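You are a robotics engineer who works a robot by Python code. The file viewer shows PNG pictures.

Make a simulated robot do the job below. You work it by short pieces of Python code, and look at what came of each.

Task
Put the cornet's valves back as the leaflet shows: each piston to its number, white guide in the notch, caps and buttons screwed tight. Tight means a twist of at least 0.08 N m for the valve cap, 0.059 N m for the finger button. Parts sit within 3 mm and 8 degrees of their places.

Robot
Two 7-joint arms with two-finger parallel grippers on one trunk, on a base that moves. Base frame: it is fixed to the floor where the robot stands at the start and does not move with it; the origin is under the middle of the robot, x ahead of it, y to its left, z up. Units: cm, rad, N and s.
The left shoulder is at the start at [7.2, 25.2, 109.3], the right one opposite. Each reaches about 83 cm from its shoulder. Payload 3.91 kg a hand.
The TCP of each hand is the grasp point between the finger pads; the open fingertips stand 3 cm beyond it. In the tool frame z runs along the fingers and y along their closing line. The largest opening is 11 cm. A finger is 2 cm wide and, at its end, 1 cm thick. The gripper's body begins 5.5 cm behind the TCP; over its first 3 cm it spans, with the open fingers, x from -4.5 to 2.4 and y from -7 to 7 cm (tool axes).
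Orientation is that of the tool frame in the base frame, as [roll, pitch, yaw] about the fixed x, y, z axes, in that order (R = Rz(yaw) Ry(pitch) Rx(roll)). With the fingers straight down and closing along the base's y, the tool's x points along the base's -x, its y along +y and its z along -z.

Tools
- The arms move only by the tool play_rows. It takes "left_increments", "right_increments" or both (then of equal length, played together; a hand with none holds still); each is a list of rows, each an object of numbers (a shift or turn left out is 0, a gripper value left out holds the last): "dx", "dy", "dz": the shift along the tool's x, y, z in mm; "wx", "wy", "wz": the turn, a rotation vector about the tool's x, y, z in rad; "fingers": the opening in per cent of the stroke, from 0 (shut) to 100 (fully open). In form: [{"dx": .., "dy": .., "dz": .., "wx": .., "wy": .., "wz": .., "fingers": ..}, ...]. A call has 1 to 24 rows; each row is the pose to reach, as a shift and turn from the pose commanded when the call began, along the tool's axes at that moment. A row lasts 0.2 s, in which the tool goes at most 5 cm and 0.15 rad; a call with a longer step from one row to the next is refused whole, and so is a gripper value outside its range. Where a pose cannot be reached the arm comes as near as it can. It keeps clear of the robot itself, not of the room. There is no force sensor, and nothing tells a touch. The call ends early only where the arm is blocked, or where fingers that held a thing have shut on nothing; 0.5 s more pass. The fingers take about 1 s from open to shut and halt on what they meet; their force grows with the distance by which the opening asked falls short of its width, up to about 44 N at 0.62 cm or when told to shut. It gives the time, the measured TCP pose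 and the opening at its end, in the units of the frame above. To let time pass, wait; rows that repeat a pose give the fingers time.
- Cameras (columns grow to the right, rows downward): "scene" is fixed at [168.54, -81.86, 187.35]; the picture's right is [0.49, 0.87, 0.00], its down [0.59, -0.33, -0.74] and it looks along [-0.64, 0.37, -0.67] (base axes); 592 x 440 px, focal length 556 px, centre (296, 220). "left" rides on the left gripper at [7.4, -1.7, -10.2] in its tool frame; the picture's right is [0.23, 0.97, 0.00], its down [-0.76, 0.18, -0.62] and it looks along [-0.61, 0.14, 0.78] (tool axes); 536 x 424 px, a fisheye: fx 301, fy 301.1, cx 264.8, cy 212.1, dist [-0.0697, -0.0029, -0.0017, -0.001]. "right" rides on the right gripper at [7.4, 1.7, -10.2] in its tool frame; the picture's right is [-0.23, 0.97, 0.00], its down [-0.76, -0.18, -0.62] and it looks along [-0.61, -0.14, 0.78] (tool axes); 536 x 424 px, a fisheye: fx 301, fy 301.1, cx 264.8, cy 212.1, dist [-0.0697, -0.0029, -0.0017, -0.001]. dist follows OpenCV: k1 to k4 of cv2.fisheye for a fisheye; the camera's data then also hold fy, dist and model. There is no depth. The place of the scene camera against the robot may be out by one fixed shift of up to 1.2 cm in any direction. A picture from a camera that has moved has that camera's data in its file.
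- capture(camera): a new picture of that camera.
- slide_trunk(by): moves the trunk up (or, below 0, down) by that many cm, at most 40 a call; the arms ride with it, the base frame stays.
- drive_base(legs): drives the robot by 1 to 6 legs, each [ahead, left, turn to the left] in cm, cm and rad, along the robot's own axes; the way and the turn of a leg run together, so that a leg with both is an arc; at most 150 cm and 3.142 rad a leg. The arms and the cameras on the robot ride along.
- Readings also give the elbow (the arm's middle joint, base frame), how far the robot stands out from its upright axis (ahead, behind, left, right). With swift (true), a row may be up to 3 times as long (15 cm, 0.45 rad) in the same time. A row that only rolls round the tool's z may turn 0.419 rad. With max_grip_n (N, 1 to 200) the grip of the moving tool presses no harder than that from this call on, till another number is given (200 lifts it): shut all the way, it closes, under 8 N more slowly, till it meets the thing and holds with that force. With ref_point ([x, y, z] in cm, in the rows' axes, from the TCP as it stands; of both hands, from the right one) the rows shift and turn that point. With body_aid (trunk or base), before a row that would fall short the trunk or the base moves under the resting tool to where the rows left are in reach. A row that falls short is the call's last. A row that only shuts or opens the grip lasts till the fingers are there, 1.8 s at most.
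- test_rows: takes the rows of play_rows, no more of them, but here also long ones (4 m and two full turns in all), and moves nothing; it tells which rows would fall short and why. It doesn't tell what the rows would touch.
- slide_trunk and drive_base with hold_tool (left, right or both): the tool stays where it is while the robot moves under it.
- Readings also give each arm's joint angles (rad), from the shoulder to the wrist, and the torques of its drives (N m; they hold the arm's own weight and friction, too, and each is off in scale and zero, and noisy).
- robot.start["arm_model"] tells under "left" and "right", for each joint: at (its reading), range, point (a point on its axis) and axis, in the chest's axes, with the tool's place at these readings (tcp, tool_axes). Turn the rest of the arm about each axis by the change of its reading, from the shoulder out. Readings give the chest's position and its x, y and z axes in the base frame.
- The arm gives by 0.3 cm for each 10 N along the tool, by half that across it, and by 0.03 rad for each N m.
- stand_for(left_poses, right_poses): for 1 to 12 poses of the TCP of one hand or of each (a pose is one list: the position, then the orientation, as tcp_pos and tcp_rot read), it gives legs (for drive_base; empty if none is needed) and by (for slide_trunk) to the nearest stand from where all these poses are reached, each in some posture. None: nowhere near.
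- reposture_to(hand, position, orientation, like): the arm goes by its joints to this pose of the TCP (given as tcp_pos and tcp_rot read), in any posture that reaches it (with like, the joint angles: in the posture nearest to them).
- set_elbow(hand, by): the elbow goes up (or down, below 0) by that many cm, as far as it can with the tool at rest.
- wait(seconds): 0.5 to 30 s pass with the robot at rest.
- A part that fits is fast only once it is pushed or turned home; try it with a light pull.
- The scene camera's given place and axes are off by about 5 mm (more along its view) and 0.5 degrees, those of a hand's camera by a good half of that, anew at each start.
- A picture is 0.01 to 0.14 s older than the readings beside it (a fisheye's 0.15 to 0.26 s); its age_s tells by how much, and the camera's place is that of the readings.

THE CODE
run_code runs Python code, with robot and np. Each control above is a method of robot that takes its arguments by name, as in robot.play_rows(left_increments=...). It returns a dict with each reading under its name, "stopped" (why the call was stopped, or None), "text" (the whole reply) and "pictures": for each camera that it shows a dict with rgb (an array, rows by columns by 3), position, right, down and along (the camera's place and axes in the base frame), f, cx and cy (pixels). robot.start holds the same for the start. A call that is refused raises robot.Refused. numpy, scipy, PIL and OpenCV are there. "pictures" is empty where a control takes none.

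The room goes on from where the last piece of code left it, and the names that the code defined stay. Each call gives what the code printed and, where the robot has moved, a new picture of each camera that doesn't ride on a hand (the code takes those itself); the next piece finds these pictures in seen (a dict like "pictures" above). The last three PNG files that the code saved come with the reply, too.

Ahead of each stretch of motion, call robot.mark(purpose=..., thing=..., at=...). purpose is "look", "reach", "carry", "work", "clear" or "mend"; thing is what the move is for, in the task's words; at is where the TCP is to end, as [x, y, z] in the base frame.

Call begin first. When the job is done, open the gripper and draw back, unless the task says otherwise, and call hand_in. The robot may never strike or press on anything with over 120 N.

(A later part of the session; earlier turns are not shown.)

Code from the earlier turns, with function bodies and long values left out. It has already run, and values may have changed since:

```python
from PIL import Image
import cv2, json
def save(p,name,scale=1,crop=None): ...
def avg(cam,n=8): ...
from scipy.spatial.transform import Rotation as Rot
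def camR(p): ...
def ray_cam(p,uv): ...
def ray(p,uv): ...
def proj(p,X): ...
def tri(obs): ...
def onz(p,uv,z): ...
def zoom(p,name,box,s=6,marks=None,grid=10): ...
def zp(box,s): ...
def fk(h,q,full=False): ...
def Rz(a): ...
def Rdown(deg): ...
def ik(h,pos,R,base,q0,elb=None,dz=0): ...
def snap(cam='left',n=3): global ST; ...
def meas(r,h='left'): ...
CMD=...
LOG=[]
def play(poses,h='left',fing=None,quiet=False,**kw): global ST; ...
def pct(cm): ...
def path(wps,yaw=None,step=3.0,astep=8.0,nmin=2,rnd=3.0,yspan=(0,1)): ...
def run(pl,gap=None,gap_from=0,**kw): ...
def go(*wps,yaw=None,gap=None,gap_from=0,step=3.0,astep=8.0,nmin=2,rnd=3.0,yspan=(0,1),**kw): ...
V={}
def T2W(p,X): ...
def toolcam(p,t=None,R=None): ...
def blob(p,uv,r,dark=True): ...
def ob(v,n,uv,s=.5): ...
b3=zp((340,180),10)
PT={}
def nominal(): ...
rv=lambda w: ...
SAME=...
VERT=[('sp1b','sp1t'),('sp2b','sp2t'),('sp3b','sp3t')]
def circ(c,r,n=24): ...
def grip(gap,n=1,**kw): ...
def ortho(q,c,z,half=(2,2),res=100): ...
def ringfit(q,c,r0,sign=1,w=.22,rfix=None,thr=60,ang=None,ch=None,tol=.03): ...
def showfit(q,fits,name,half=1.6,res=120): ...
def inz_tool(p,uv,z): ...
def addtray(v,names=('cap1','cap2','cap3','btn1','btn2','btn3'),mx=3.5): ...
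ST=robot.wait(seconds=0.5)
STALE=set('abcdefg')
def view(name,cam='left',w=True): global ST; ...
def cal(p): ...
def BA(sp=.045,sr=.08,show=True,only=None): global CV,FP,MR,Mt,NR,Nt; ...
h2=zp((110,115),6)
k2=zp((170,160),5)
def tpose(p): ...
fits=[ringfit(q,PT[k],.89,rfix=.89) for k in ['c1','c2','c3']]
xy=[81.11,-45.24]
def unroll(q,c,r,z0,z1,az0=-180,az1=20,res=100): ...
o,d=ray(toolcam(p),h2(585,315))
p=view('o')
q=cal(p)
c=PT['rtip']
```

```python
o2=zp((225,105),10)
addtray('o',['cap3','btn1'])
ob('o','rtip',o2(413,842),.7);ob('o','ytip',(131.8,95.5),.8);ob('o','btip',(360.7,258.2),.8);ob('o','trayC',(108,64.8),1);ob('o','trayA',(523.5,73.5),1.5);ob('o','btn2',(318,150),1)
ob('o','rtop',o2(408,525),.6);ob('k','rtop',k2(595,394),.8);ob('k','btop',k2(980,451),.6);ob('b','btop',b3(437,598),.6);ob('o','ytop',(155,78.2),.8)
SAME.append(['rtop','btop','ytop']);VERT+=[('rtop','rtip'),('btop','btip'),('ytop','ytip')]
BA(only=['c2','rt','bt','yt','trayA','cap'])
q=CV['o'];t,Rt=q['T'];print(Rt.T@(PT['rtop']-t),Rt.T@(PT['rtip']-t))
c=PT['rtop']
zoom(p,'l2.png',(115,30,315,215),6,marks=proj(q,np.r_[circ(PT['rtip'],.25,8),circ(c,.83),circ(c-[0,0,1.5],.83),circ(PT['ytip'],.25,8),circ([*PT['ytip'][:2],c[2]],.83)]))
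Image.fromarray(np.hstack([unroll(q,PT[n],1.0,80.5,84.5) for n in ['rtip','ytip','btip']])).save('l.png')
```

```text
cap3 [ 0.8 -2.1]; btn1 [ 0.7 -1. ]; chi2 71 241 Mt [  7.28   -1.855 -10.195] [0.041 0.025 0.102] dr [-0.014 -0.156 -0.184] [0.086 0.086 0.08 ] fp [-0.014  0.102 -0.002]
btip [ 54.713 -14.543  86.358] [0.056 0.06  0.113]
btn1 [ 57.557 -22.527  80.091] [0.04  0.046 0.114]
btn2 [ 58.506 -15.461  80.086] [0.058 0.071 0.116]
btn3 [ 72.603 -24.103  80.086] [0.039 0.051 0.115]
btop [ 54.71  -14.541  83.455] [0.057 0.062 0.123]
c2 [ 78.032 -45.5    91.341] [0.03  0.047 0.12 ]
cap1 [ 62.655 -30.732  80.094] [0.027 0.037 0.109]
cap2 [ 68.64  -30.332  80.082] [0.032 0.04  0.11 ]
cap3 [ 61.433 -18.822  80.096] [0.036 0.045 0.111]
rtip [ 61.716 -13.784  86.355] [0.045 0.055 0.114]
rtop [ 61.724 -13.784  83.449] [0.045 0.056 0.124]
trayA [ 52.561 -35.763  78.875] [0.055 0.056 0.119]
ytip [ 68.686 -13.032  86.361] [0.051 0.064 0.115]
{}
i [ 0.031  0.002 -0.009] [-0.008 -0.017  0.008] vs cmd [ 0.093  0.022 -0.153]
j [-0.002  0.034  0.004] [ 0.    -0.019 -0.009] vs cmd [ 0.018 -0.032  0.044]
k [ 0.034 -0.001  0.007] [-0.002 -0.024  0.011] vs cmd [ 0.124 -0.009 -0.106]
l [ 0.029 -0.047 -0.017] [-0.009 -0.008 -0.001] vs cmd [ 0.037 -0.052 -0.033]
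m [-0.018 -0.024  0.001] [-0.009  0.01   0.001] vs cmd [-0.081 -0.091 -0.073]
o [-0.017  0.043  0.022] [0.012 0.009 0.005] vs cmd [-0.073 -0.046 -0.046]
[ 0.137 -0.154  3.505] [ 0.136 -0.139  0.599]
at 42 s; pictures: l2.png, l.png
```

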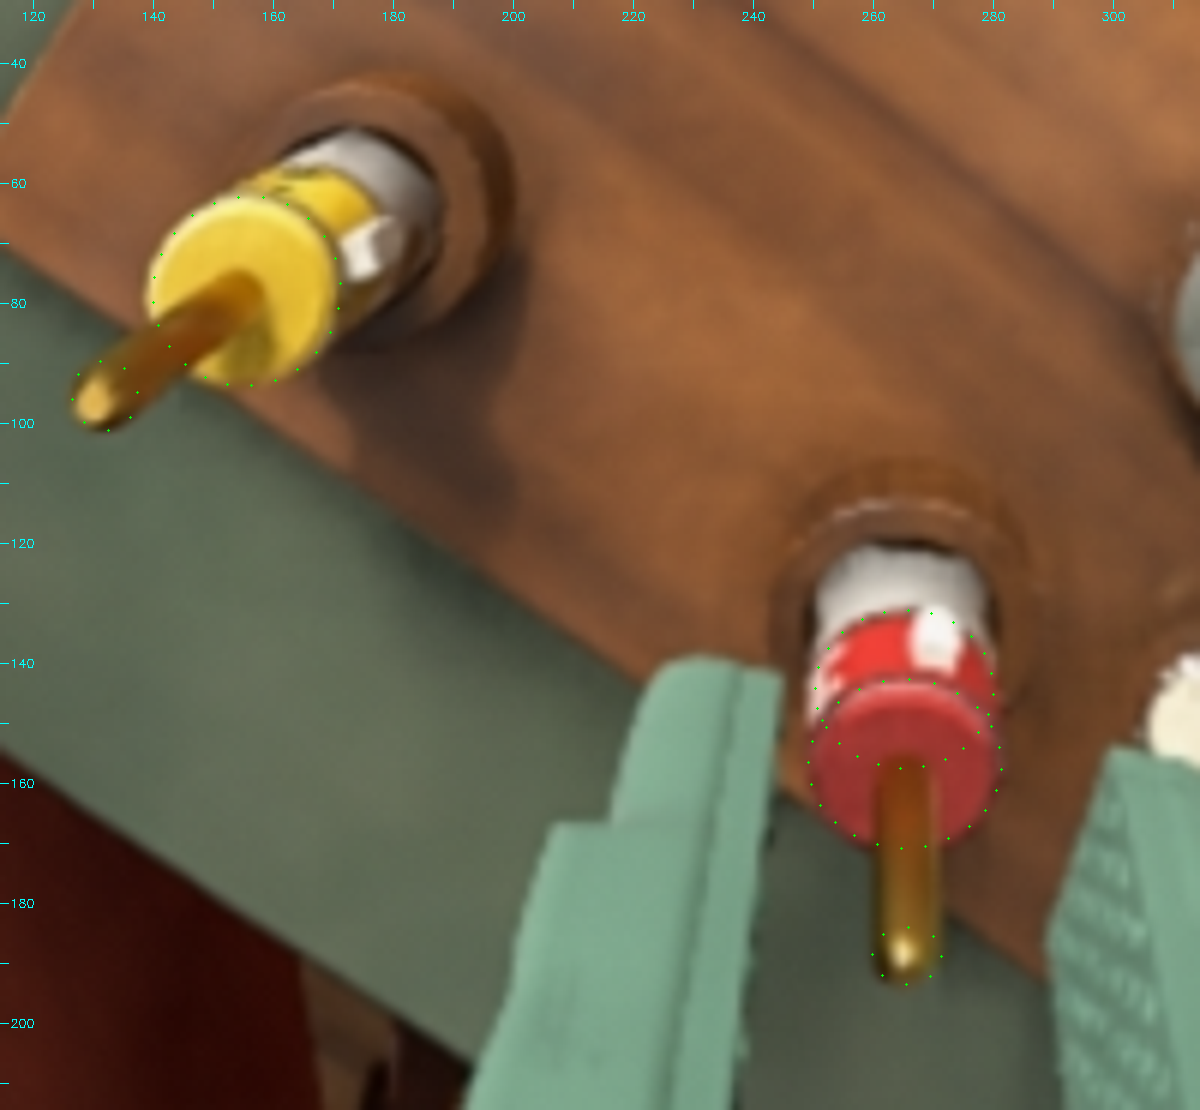

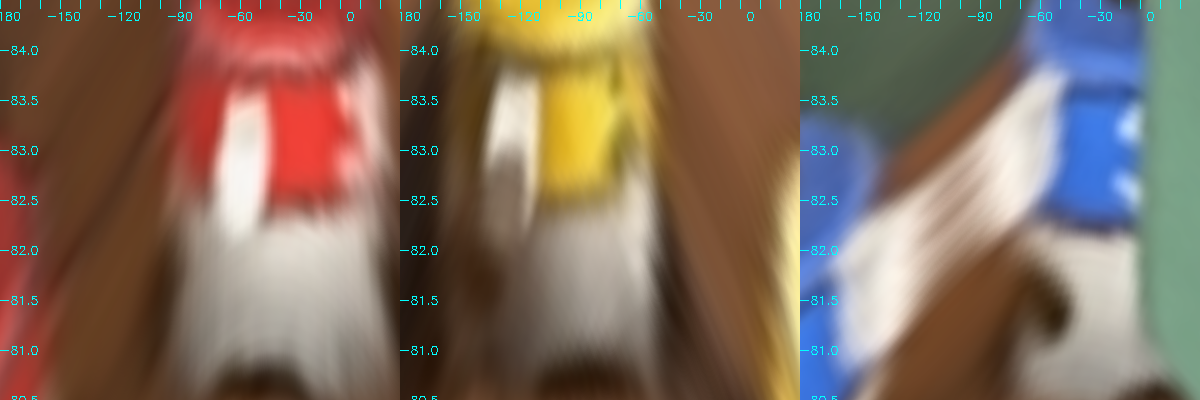

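```python
tp=CMD['left'][0]+np.r_[(PT['rtop']-t)[:2],0.1]; print(tp)
play([(tp,Rdown(124),pct(1.6)),(tp,Rdown(124),0)],max_grip_n=12)
p=view('p',w=False)
zoom(p,'l.png',(225,105,315,215),8,marks=proj(toolcam(p),np.r_[circ([0,0,3.6],.83),circ([0,0,5.1],.83)]))
```

```text
[ 61.797 -13.738  87.1  ]
t 43.7 pos [ 61.79 -13.8   87.12] err [-0.007 -0.062  0.02 ] rot [-0.21  0.11 -0.04] gap 0.37 
   q [2.15, 1.482, -1.731, 2.14, -1.623, 1.473, -0.201] tq [7.87, -0.66, 7.99, 0.49, -0.01, -0.17, -0.25] chest [23.58, -51.24, 110.27]
at 44 s; pictures: scene, l.png
```

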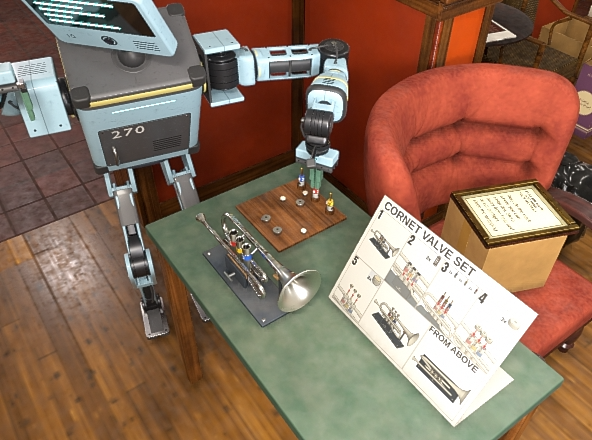

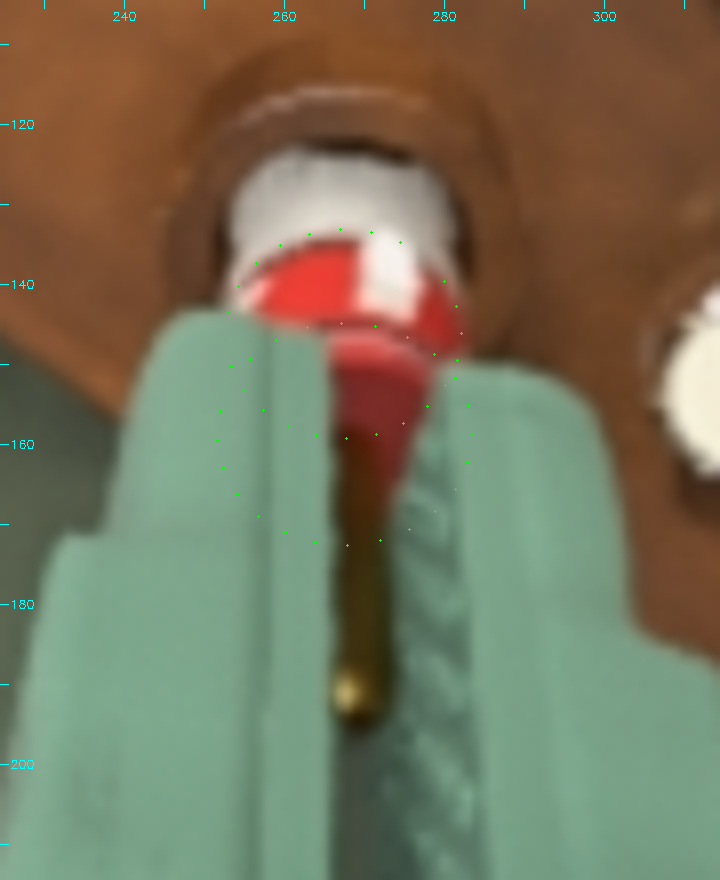

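```python
c=PT['c1']; print(c)
robot.mark(purpose='carry',thing='piston 1',at=[float(c[0]),float(c[1]),95.0])
go([*tp[:2],96],[68,-31,102.5],[*c[:2],102.5],[*c[:2],100.5],yaw=99,step=4,rnd=4,yspan=(.25,.9))
p=view('q'); q=cal(p); save(p,'l.png',2)
zoom(p,'l2.png',(170,70,310,170),8,marks=np.r_[proj(q,np.r_[circ(PT['c1'],.89),circ(PT['c2'],.89),circ(PT['c3'],.89)]),proj(toolcam(p),np.r_[circ([0,0,8.23],.83),circ([0,0,5.1],.83)])])
fits=[ringfit(q,PT[k],.89,rfix=.89) for k in ['c2','c3']]
for f in fits: print(f[:3])
showfit(q,fits,'l3.png');
```

```text
[ 75.025 -45.808  91.341]
t 47.1 pos [ 75.09 -45.7  100.35] err [ 0.065  0.108 -0.15 ] rot [ 0.18 -0.01  0.1 ] gap 0.41 
   q [2.335, 0.429, -1.616, 1.466, -1.365, 1.646, -0.258] tq [18.32, -0.5, 8.5, -1.07, -0.04, -0.28, -0.21] chest [23.61, -51.24, 110.24]
  rest [75.05, -45.71, 100.38] gap 0.41 tq [18.55, 0.27, 8.39, -0.98, 0.01, -0.15, -0.22]
(array([ 78.144, -45.537,  91.341]), 0.89, 63)
(array([ 81.137, -45.21 ,  91.341]), 0.89, 63)
at 48 s; pictures: scene, l.png, l2.png, l3.png
```

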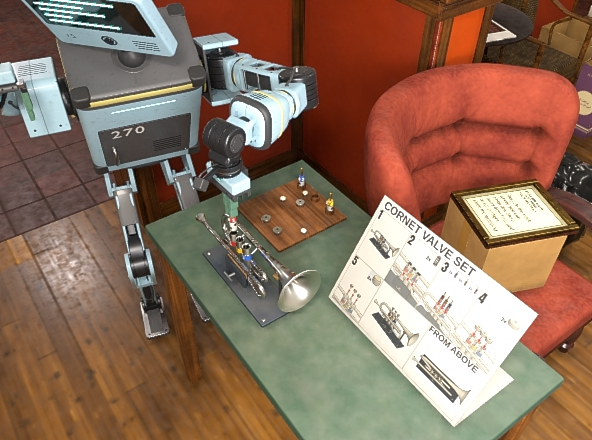

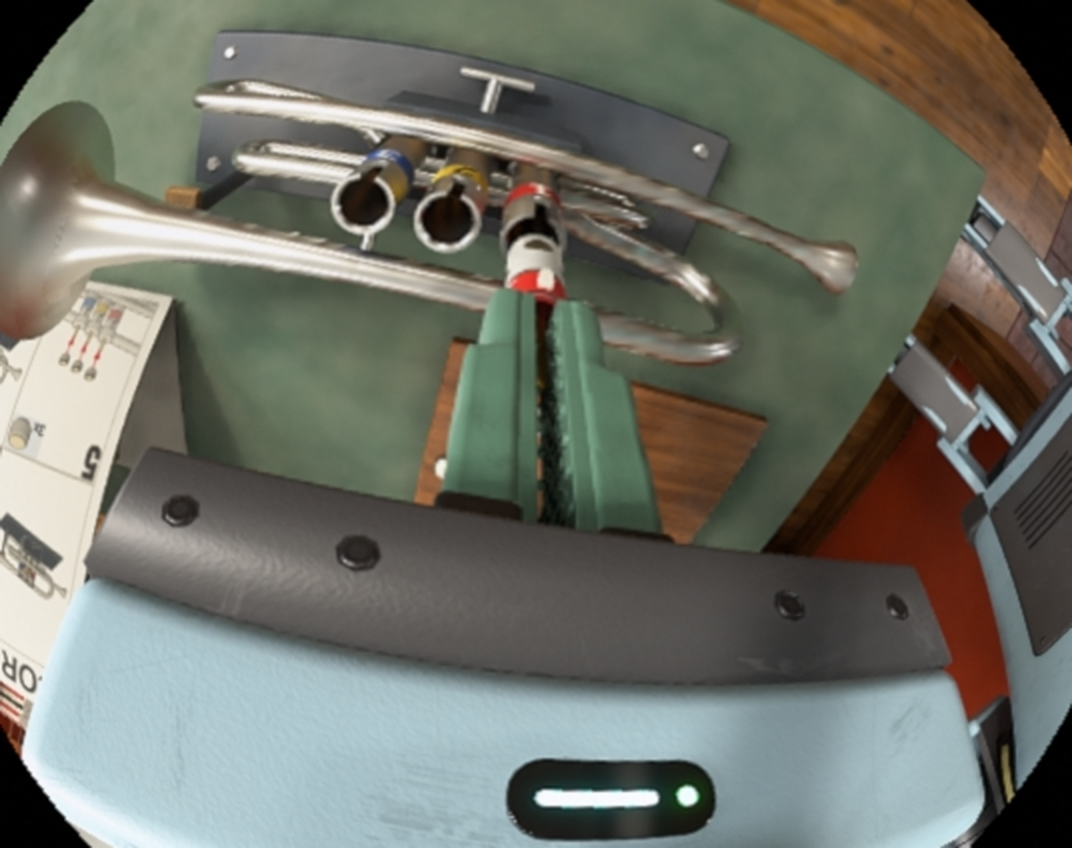

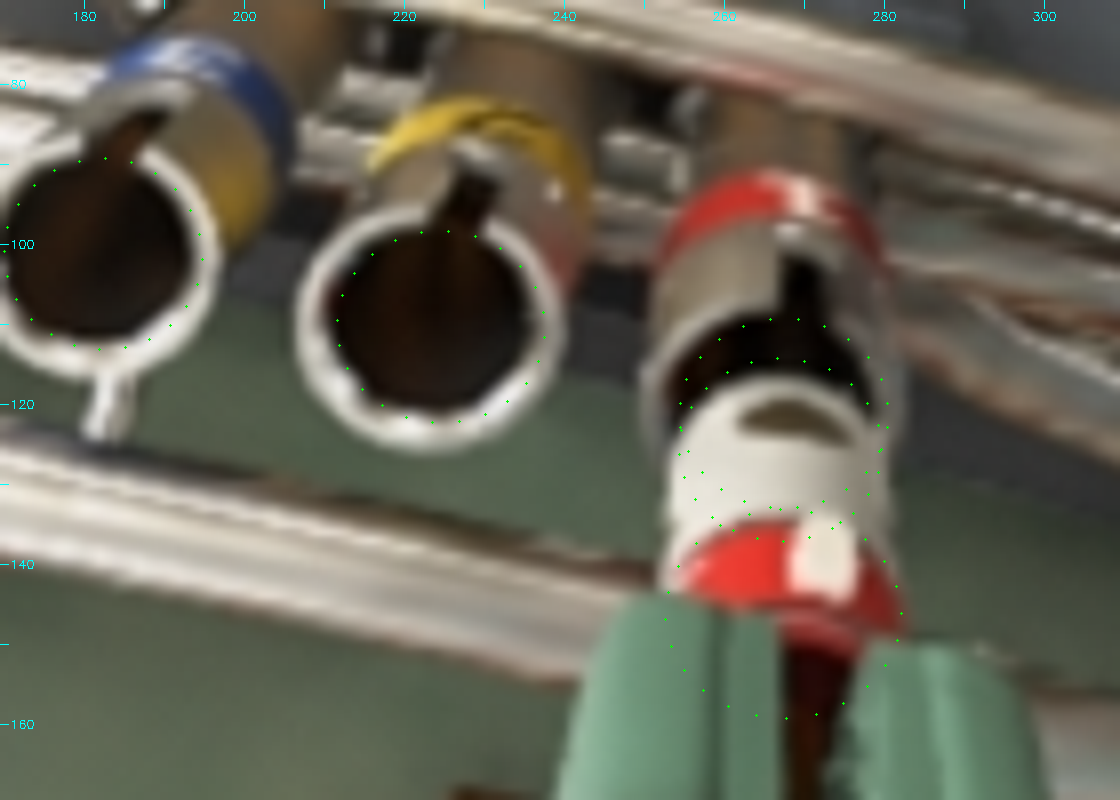

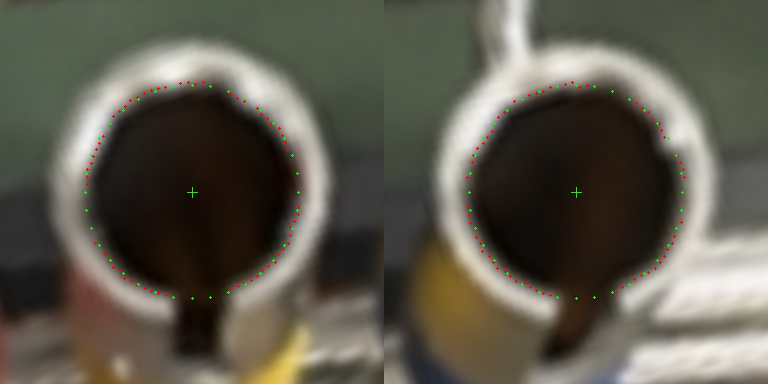

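```python
for k,f in zip(['c2','c3'],fits): ob('q',k,proj(q,f[0]),.35)
ob('q','screw1',blob(p,(350,75),6,False),1);ob('q','trayA',(383,209.5),1.2)
f1_=ringfit(q,PT['c1']+[.1,-.03,0],.89,rfix=.89,thr=35,ang=np.r_[170:255:3,295:370:3]);print(f1_[:3])
ob('q','c1',proj(q,f1_[0]),.7)
BA(only=['c1'])
t,Rt=CV['q']['T']; print(t,'casing in tool',Rt.T@(PT['c1']-t))
p8=zp((225,105),8)
print('tip',inz_tool(p,p8(358,688),.75))
tc=toolcam(p); red=lambda a:a[...,1]
print('band',ringfit(tc,[0,0,5.15],.83,1,rfix=.83,ang=np.r_[-80:-15:3,25:50:3],ch=red,w=.15)[:3])
qo=toolcam(V['o']);print('band before',ringfit(qo,[.137,-.154,5.0],.83,1,rfix=.83,ang=np.r_[-80:-15:3,25:50:3],ch=red,w=.15)[:3])
print('bottom',ringfit(tc,[0,0,7.9],.83,-1,rfix=.83,ang=np.r_[-85:60:3],w=.2)[:3],ringfit(tc,[0,0,7.9],.83,-1,ang=np.r_[-85:60:3],w=.2)[:3])
Image.fromarray(np.hstack([unroll(tc,[-.03,0,0],1.0,2.5,6.5,-60,60)]+[unroll(CV[v],PT[k],1.1,88,92,-144,-24) for v,k in [('q','c1'),('j','c3'),('m','c3'),('i','c2')]])).save('l.png')
```

```text
(array([ 75.166, -45.821,  91.341]), 0.89, 41)
chi2 79 251 Mt [  7.28   -1.862 -10.185] [0.04  0.024 0.102] dr [-0.035 -0.187 -0.219] [0.085 0.084 0.078] fp [-0.015  0.1   -0.005]
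c1 [ 75.054 -45.809  91.346] [0.034 0.046 0.12 ]
{}
j [ 0.016  0.036 -0.002] [-0.005 -0.03  -0.009] vs cmd [ 0.039 -0.029  0.04 ]
k [ 0.038 -0.004  0.007] [-0.004 -0.027  0.013] vs cmd [ 0.131 -0.01  -0.105]
l [ 0.032 -0.047 -0.017] [-0.009 -0.009 -0.   ] vs cmd [ 0.043 -0.05  -0.031]
m [-0.003 -0.025 -0.005] [-0.009  0.002  0.002] vs cmd [-0.064 -0.089 -0.078]
o [-0.015  0.044  0.023] [0.014 0.007 0.008] vs cmd [-0.071 -0.042 -0.043]
q [-0.069  0.01   0.017] [ 0.018  0.058 -0.01 ] vs cmd [-0.048  0.022 -0.079]
[ 74.977 -45.785 100.421] casing in tool [ 0.043 -0.069  9.075]
tip [-0.019  0.061  0.75 ]
band (array([-0.101, -0.031,  5.15 ]), 0.83, 17)
band before (array([ 0.115, -0.188,  5.   ]), 0.83, 15)
bottom (array([-0.047, -0.013,  7.9  ]), 0.83, 43) (array([-0.055, -0.01 ,  7.9  ]), np.float64(0.8387773311879154), 43)
at 48 s; pictures: l.png
```

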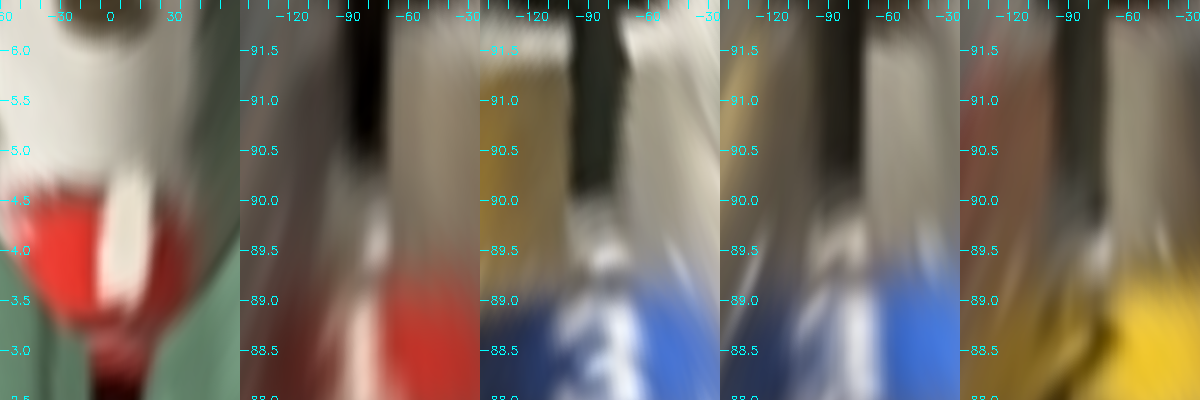

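```python
xy=CMD['left'][0][:2]+[.08,-.08]
go([*xy,100.0],[*xy,98.7],step=.5,rnd=.2)
def casview(name,ks,box,s=8,extra=None):
    p=view(name); q=cal(p); ds=[]
    for k in ks:
        try:
            f=ringfit(q,PT[k],.89,rfix=.89); print(k,f[0]-PT[k],f[2])
            if f[2]>30: ob(name,k,proj(q,f[0]),.4); ds.append(f[0]-PT[k])
        except Exception as e: print(k,'fit failed')
    zoom(p,'l2.png',box,s,marks=np.r_[proj(q,np.vstack([circ(PT[k],.89) for k in['c1','c2','c3']])),proj(toolcam(p),circ([0,0,5.1],.83) if extra is None else extra)])
    d=np.mean(ds,0) if ds else np.zeros(3); print('true tcp',q['T'][0]-d,'cmd',CMD['left'][0]); return p,q,d
p,q,d=casview('r',['c2','c3'],(170,80,310,200))
```

```text
t 49.0 pos [ 75.06 -45.82  98.56] err [-0.045  0.068 -0.14 ] rot [0.22 0.07 0.1 ] gap 0.41 
   q [2.307, 0.426, -1.627, 1.47, -1.386, 1.623, -0.255] tq [18.02, -0.57, 8.47, -0.9, -0.16, -0.55, -0.22] chest [23.57, -51.22, 110.24]
  rest [75.06, -45.82, 98.55] gap 0.41 tq [18.4, -0.85, 8.59, -1.12, -0.1, -0.58, -0.26]
c2 [-0.026  0.032  0.   ] 56
c3 [-0.039  0.05   0.   ] 60
true tcp [ 75.116 -45.926  98.644] cmd [ 75.105 -45.888  98.7  ]
at 50 s; pictures: scene, l2.png
```

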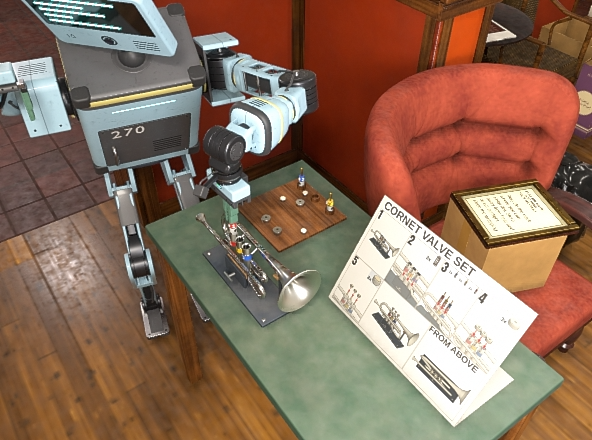

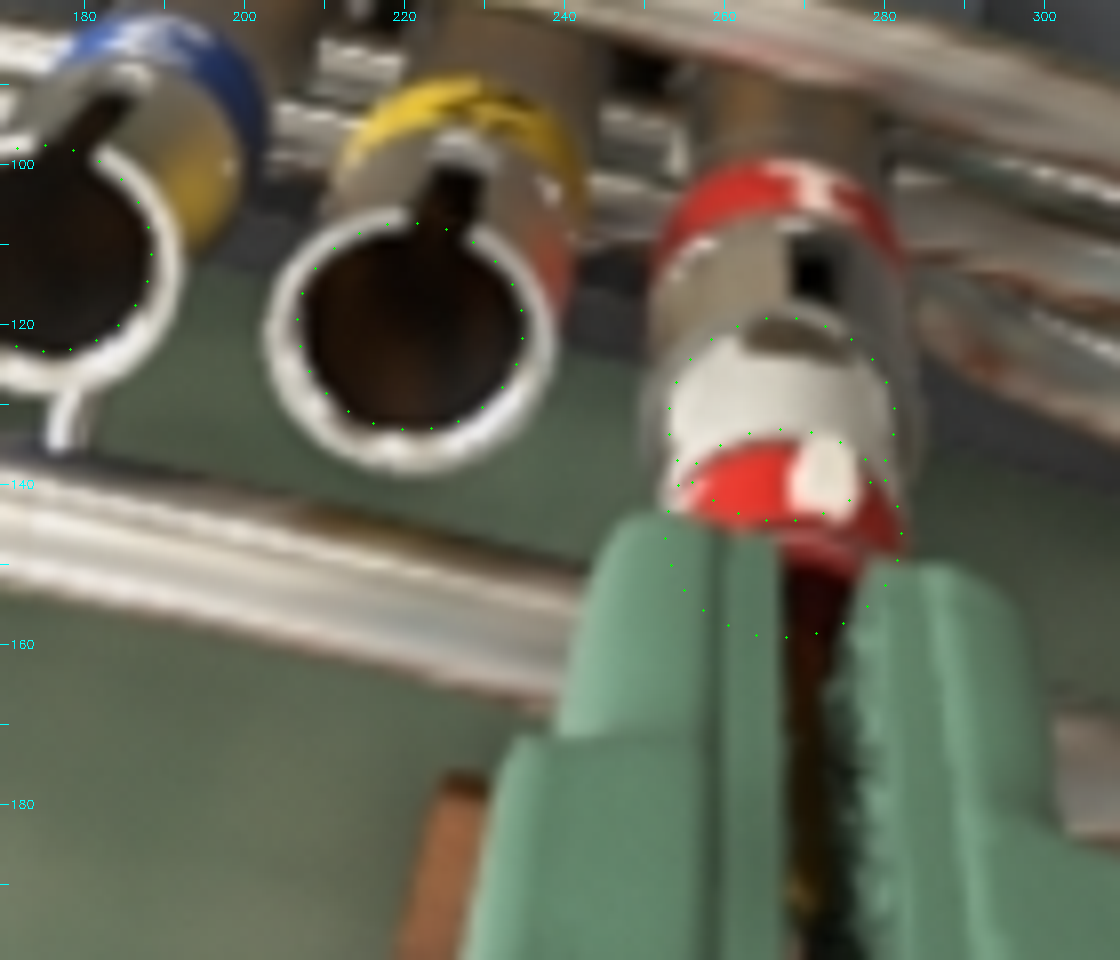

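```python
def jac(r,zt=3.0,h='left'):
    qj=np.array(r[h+'_joint angles']); C=np.array(r['chest axes']).T; J=np.zeros((6,7)); p0,R0=fk(h,qj)
    for i in range(7):
        dq=qj.copy();dq[i]+=1e-4;p1,R1=fk(h,dq)
        J[:3,i]=C@((p1+R1[:,2]*zt)-(p0+R0[:,2]*zt))/1e-4/100; J[3:,i]=C@Rot.from_matrix(R1@np.linalg.inv(R0)).as_rotvec()/1e-4
    return J
def gfeat(r):
    qj=np.array(r['left_joint angles']); C=np.array(r['chest axes']).T
    def zs(qq): p,R,pts=fk('left',qq,True); return np.array([(C@x)[2] for x in (pts[3],pts[4],pts[5])])/100
    z0=zs(qj); return np.array([(zs(qj+np.eye(7)[i]*1e-4)-z0)/1e-4 for i in range(7)])
SIG=np.array([.3,.45,.2,.22,.04,.05,.04])
def fitg(rs):
    global GP
    A=np.vstack([np.c_[gfeat(r),np.eye(7)]/SIG[:,None] for r in rs]); b=np.concatenate([np.array(r['left_joint torques'])/SIG for r in rs])
    GP=np.linalg.lstsq(A,b,rcond=None)[0]; print('g',GP,((A@GP-b).reshape(-1,7)*SIG).std(0))
def tres(r): return np.array(r['left_joint torques'])-np.c_[gfeat(r),np.eye(7)]@GP
BASE=np.zeros(7)
def force(r=None,zt=3.0):
    r=r or ST; J=jac(r,zt); e=tres(r)-BASE; A=J[[0,1,2,5]].T
    w=np.linalg.lstsq(A/SIG[:,None],e/SIG,rcond=None)[0]; return -w   # wrench on the hand: Fx,Fy,Fz,Mz
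fitg([l[3] for i,l in enumerate(LOG[:-1]) if l[3]['left_joint torques'][5]>-.4])
for l in LOG[-8:]: print(l[1],force(l[3]))
print(force(zt=7.5))
xy=xy+[-.025,.04]
go([*xy,97.9],[*xy,95.6],step=.7,rnd=.2)
p,q,d=casview('s',['c2','c3'],(170,90,310,210)); print(force(zt=6))
```

```text
g [21.3    6.536 20.34  -0.958  0.007  0.139  0.275 -0.021 -0.22  -0.231] [0.215 0.34  0.179 0.153 0.046 0.049 0.039]
[ 66.24 -22.14  84.  ] [0.044 0.186 0.189 0.039]
[ 80.98 -45.2   98.  ] [-0.249  0.019  0.37   0.005]
[ 81.11 -45.24  94.85] [ 0.091 -0.076 -0.014  0.008]
[ 81.11 -45.24  94.85] [ 0.24  -0.174  0.087  0.001]
[ 61.6 -13.7  87. ] [ 0.287 -0.095 -0.107  0.038]
[ 61.797 -13.738  87.1  ] [ 0.187 -0.13  -0.702  0.015]
[ 75.025 -45.808 100.5  ] [-0.152  0.285 -0.751 -0.015]
[ 75.105 -45.888  98.7  ] [-1.126  1.192  0.282 -0.002]
[-0.821  1.155 -0.256  0.03 ]
t 51.0 pos [ 75.04 -45.8   95.61] err [-0.04   0.048  0.01 ] rot [ 0.06 -0.02  0.1 ] gap 0.41 
   q [2.26, 0.438, -1.646, 1.499, -1.426, 1.573, -0.241] tq [18.06, -0.02, 8.52, -0.98, -0.07, -0.15, -0.26] chest [23.59, -51.23, 110.24]
  rest [75.05, -45.8, 95.62] gap 0.41 tq [18.59, -0.36, 8.46, -0.87, -0.02, -0.14, -0.23]
c2 [0.034 0.015 0.   ] 60
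c3 [0.014 0.028 0.   ] 57
true tcp [ 75.058 -45.835  95.558] cmd [ 75.08  -45.848  95.6  ]
[ 0.125 -0.274 -0.892 -0.001]
at 52 s; pictures: scene, l2.png
```

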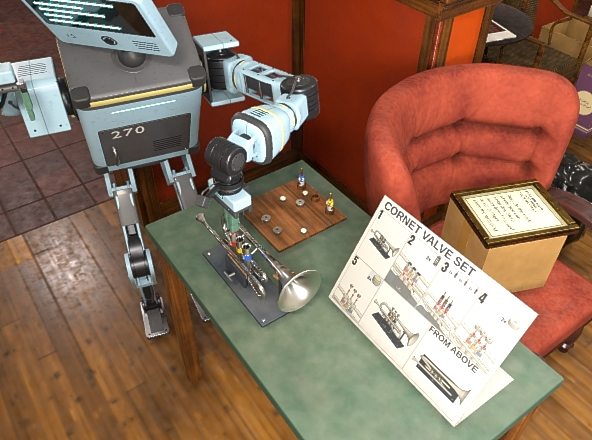

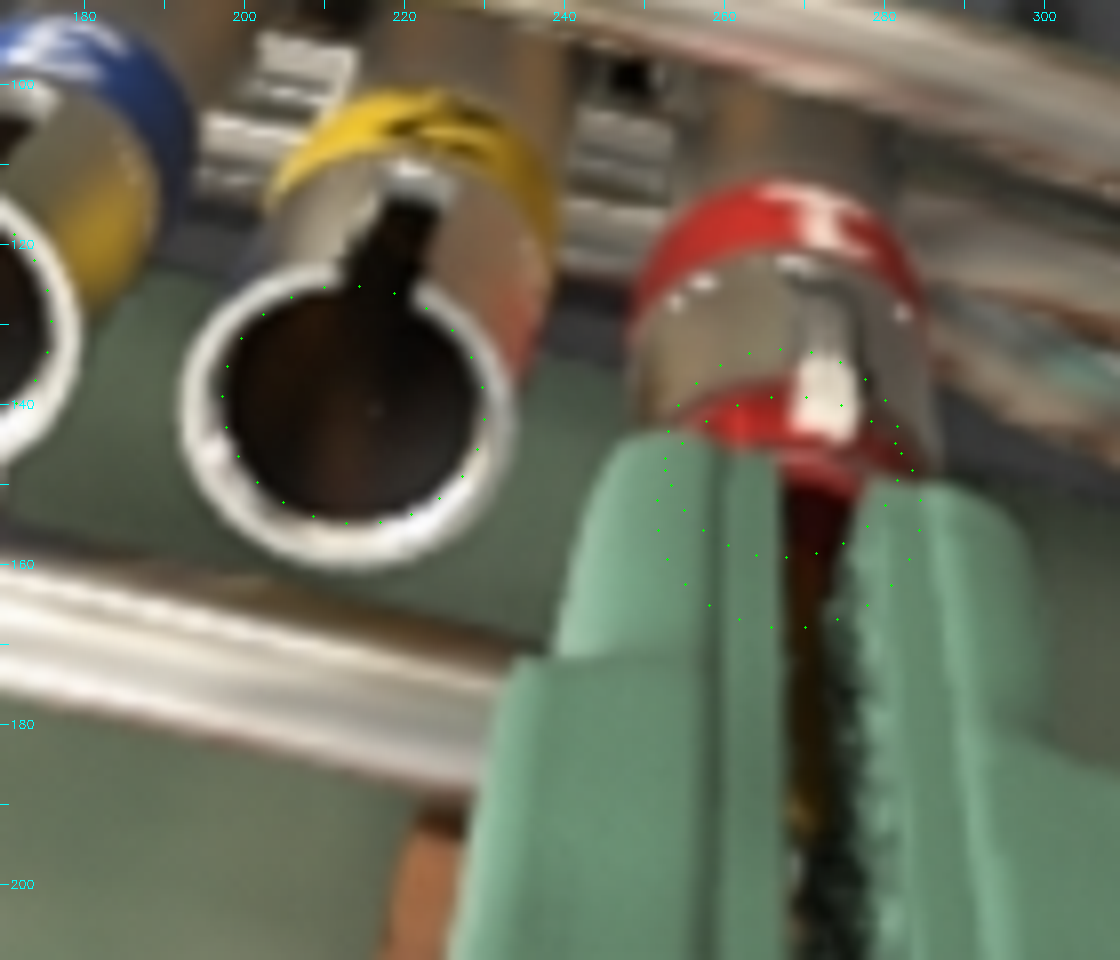

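```python
go([*xy,94.85],step=.4)
p,q,d=casview('t',['c2','c3'],(170,90,310,210)); print(force(zt=6))
```

```text
t 52.5 pos [ 74.93 -45.89  94.92] err [-0.15  -0.042  0.07 ] rot [ 0.06 -0.02  0.1 ] gap 0.41 
   q [2.25, 0.438, -1.651, 1.503, -1.436, 1.564, -0.239] tq [18.37, 0.24, 8.38, -0.68, -0.04, -0.23, -0.21] chest [23.59, -51.24, 110.24]
  rest [74.93, -45.88, 94.93] gap 0.41 tq [18.61, 0.02, 8.66, -0.91, 0.02, -0.19, -0.24]
c2 [-0.045  0.064  0.   ] 60
c3 [-0.048  0.068  0.   ] 52
true tcp [ 75.045 -45.926  94.914] cmd [ 75.08  -45.848  94.85 ]
[ 0.173 -0.061 -1.144  0.001]
at 53 s; pictures: scene, l2.png
```

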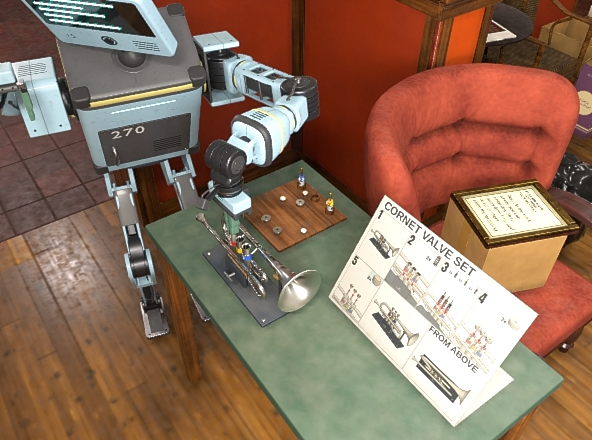

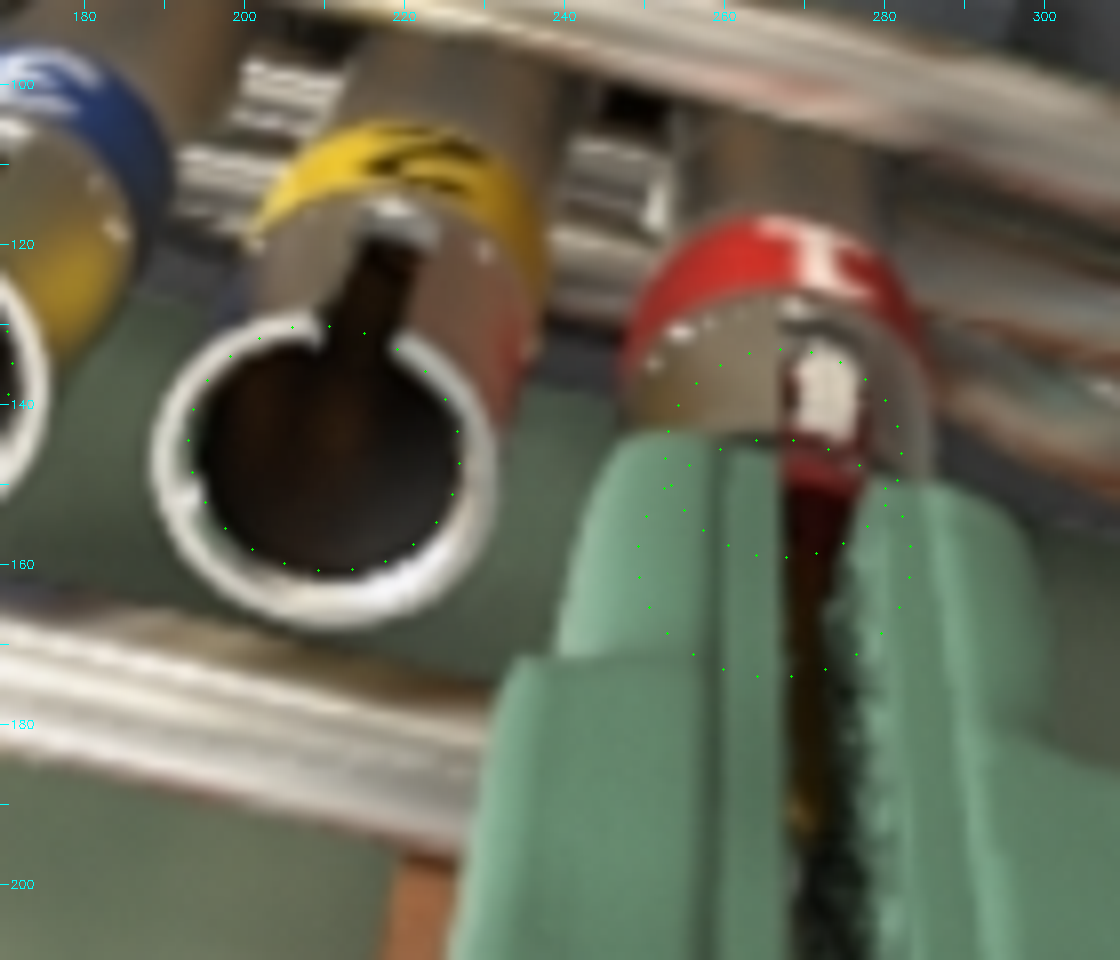

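```python
go([*xy,94.55],step=.3); print(force(zt=6))
robot.mark(purpose='clear',thing='piston 1',at=[75.1,-45.85,99])
grip(2.0)
p,q,d=casview('u',['c2','c3'],(170,100,310,220)); print(force(zt=6))
```

```text
t 53.7 pos [ 75.11 -45.93  94.54] err [ 0.03  -0.082 -0.01 ] rot [ 0.06 -0.02  0.1 ] gap 0.41 
   q [2.244, 0.438, -1.653, 1.503, -1.442, 1.559, -0.239] tq [17.66, 0.42, 8.13, -0.44, -0.02, -0.18, -0.21] chest [23.58, -51.24, 110.24]
[ 0.092 -0.145  0.687 -0.017]
t 54.2 pos [ 75.02 -45.86  94.37] err [-0.06  -0.012 -0.18 ] rot [ 0.06 -0.02  0.1 ] gap 2.01 
   q [2.243, 0.438, -1.655, 1.504, -1.442, 1.557, -0.237] tq [17.95, -0.6, 8.13, -0.35, 0.14, -0.12, -0.23] chest [23.58, -51.24, 110.24]
  rest [75.02, -45.86, 94.37] gap 1.98 tq [17.98, -0.47, 8.09, -0.48, 0.12, -0.13, -0.21]
c2 [0.012 0.038 0.   ] 54
c3 [-0.038  0.03   0.   ] 54
true tcp [ 75.056 -45.89   94.458] cmd [ 75.08  -45.848  94.55 ]
[ 0.664 -0.102  0.275 -0.019]
at 55 s; pictures: scene, l2.png
```

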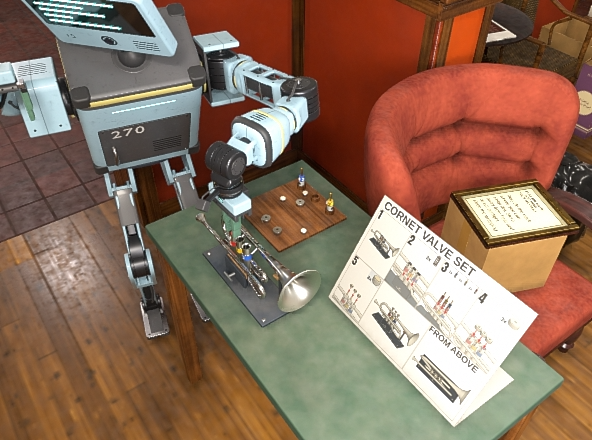

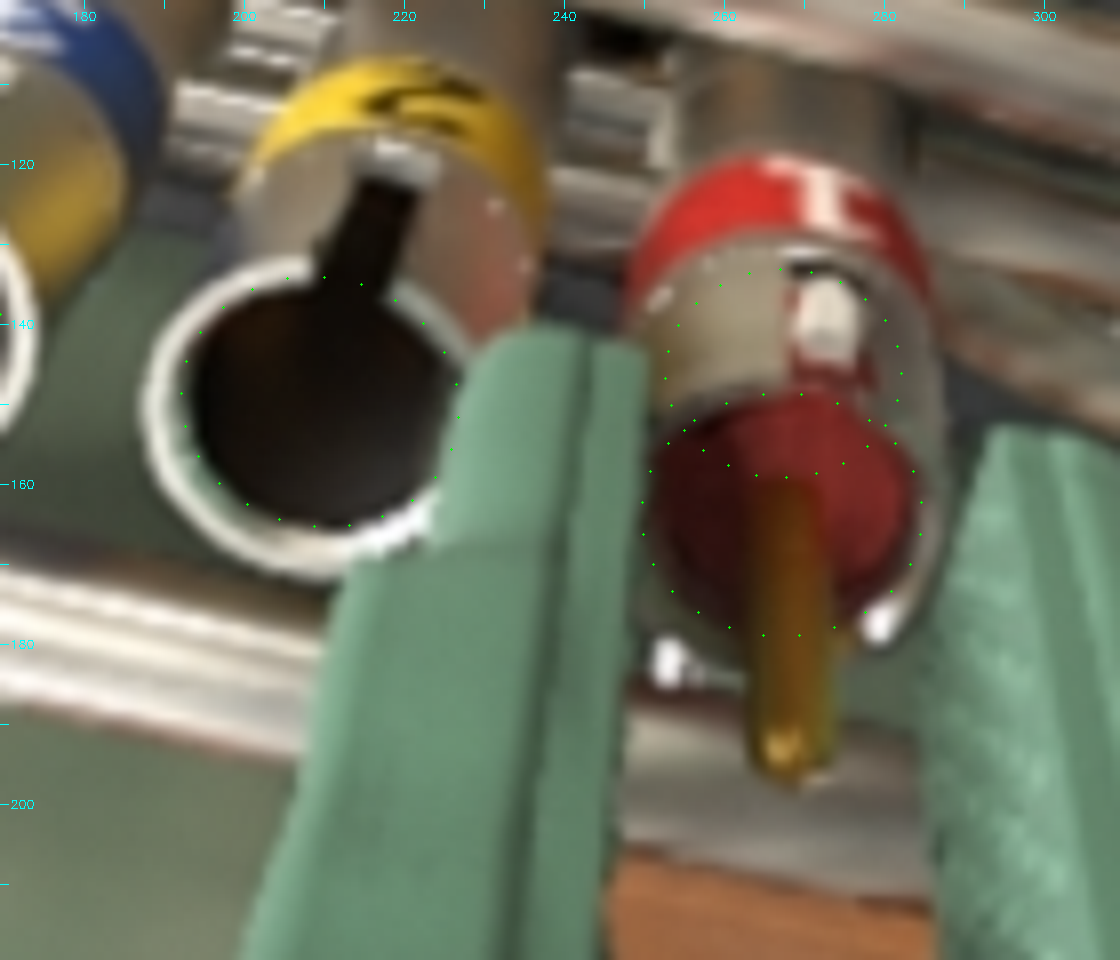

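```python
u2=zp((170,100),8); ob('u','s1',u2(792,745),.7)
c=PT['ytip']
robot.mark(purpose='reach',thing='piston 2',at=[float(c[0]),float(c[1]),87.3])
go([*xy,101.5],[69,-16,96],[*c[:2],92],[*c[:2],87.3],yaw=53,step=4,rnd=3.5,yspan=(.15,.85))
p=view('v'); save(p,'l.png',2); q=cal(p)
zoom(p,'l2.png',(225,105,315,215),10,marks=proj(q,np.r_[circ(c,.25,8),circ([*c[:2],83.45],.83),circ([*c[:2],81.95],.83)]))
```

```text
t 58.1 pos [ 68.68 -13.17  87.16] err [-0.006 -0.151 -0.14 ] rot [-0.21  0.2   0.2 ] gap 2.02 
   q [2.142, 1.318, -1.716, 1.874, -1.588, 1.468, -1.541] tq [10.74, -0.02, 8.75, 0.33, -0.03, -0.1, -0.18] chest [23.58, -51.23, 110.32]
  rest [68.69, -13.24, 87.24] gap 2.02 tq [10.3, -0.08, 8.32, 0.19, 0.0, -0.22, -0.18]
at 59 s; pictures: scene, l.png, l2.png
```

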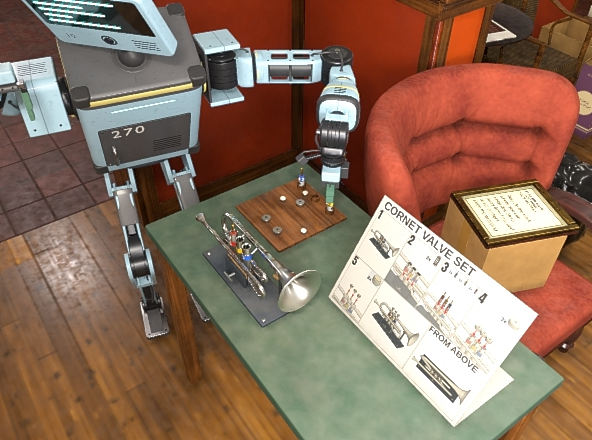

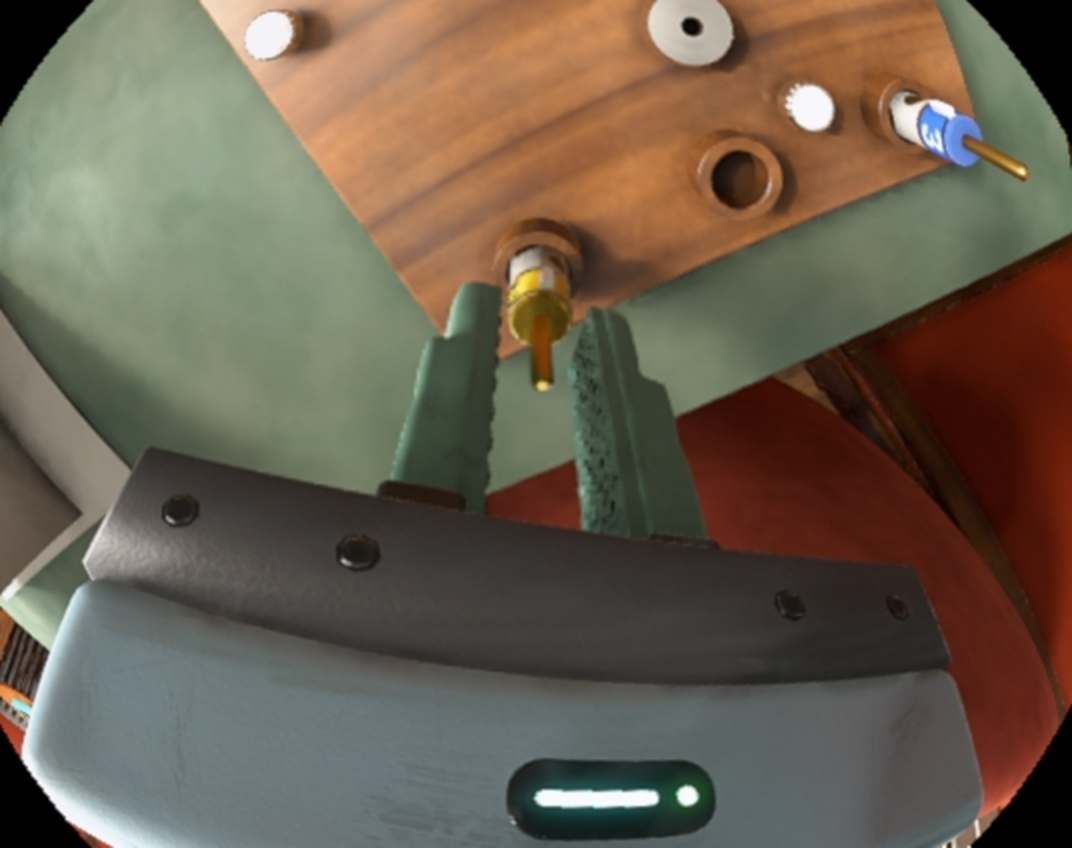

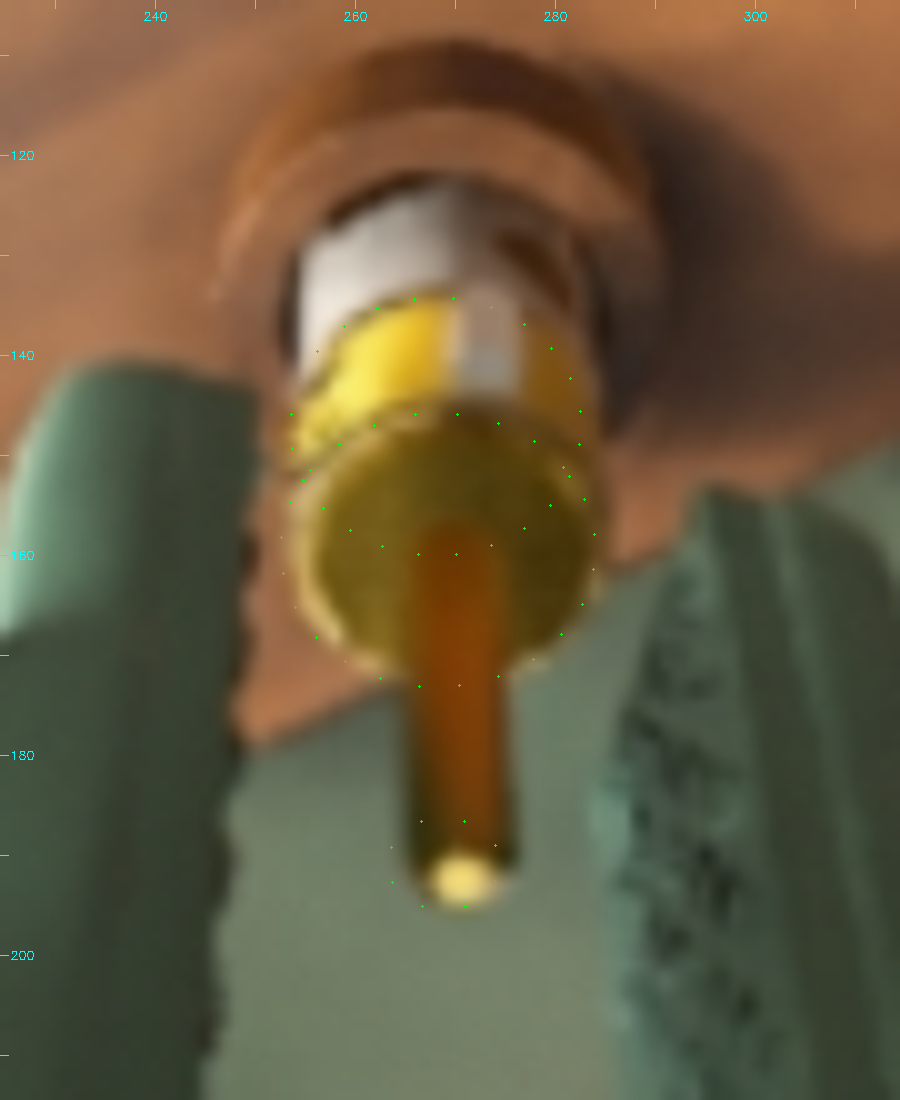

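```python
addtray('v',['cap3','btn2','btn3']); ob('v','ytop',o2(452,542),.6); ob('v','ytip',o2(463,862),.8); ob('v','btip',(509.5,85),.8)
t,Rt=q['T']; e=inz_tool(p,o2(452,542),t[2]-83.45); print(e)
tp=CMD['left'][0]+np.r_[(Rt@[e[0],e[1],0])[:2],0]
play([(tp,Rdown(53),pct(1.5)),(tp,Rdown(53),0)],max_grip_n=12)
assert .25<ST['left_finger_gap']<.6
c=PT['c2']+[.02,-.03,0]
robot.mark(purpose='carry',thing='piston 2',at=[float(c[0]),float(c[1]),94.9])
go([*tp[:2],96],[75.5,-31,103.5],[*c[:2],103.5],[*c[:2],100.6],yaw=97,step=4,rnd=4,yspan=(.25,.9))
p,q,d=casview('w',['c3'],(200,70,340,185),extra=np.r_[circ([0,0,8.1],.83),circ([0,0,5.3],.83)])
tc=toolcam(p)
def pistonfit(p,q,k,zb):
    tc=toolcam(p)
    fb=ringfit(tc,[0,0,zb],.83,-1,rfix=.83,ang=np.r_[-85:60:3],w=.2); print('bottom',fb[:3])
    fc=ringfit(q,PT[k]+d,.89,rfix=.89,thr=35,ang=np.r_[170:255:3,295:370:3]);print('own rim',fc[0]-PT[k],fc[2])
    t,Rt=q['T']; print('casing in tool',Rt.T@(PT[k]+d-t),Rt.T@(fc[0]-t))
    Image.fromarray(np.hstack([unroll(tc,[fb[0][0]+.02,fb[0][1]+.01,0],1.0,2.5,6.5,-60,60),unroll(q,PT[k]+d,1.1,88,92,-144,-24)])).resize((960,800)).save('l.png')
pistonfit(p,q,'c2',8.1)
```

```text
cap3 [0.4 0.3]; btn2 [-0.1  0.9]; btn3 [-2.9 -0.6]; [-0.046  0.128  3.769]
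t 59.9 pos [ 68.54 -13.03  87.3 ] err [-0.071 -0.125  0.   ] rot [-0.1  -0.04 -0.25] gap 0.39 
   q [2.142, 1.325, -1.714, 1.878, -1.59, 1.47, -1.552] tq [10.39, -0.72, 8.3, 0.21, 0.04, -0.19, -0.22] chest [23.57, -51.24, 110.32]
t 63.4 pos [ 77.98 -45.65 100.61] err [-0.096 -0.12   0.01 ] rot [-0.07  0.14 -0.08] gap 0.42 
   q [2.323, 0.38, -1.62, 1.312, -1.377, 1.658, -0.398] tq [18.66, -0.59, 8.05, -1.29, 0.08, -0.2, -0.28] chest [23.56, -51.24, 110.41]
  rest [77.82, -45.61, 100.55] gap 0.42 tq [19.11, 0.41, 8.01, -0.89, 0.02, -0.15, -0.25]
c3 [-0.01   0.073  0.   ] 57
true tcp [ 77.973 -45.664 100.557] cmd [ 78.076 -45.53  100.6  ]
bottom (array([ 0.01 , -0.047,  8.1  ]), 0.83, 33)
own rim [-0.001  0.067  0.   ] 23
casing in tool [-0.157 -0.122  9.211] [-0.151 -0.13   9.211]
at 64 s; pictures: scene, l2.png, l.png
```

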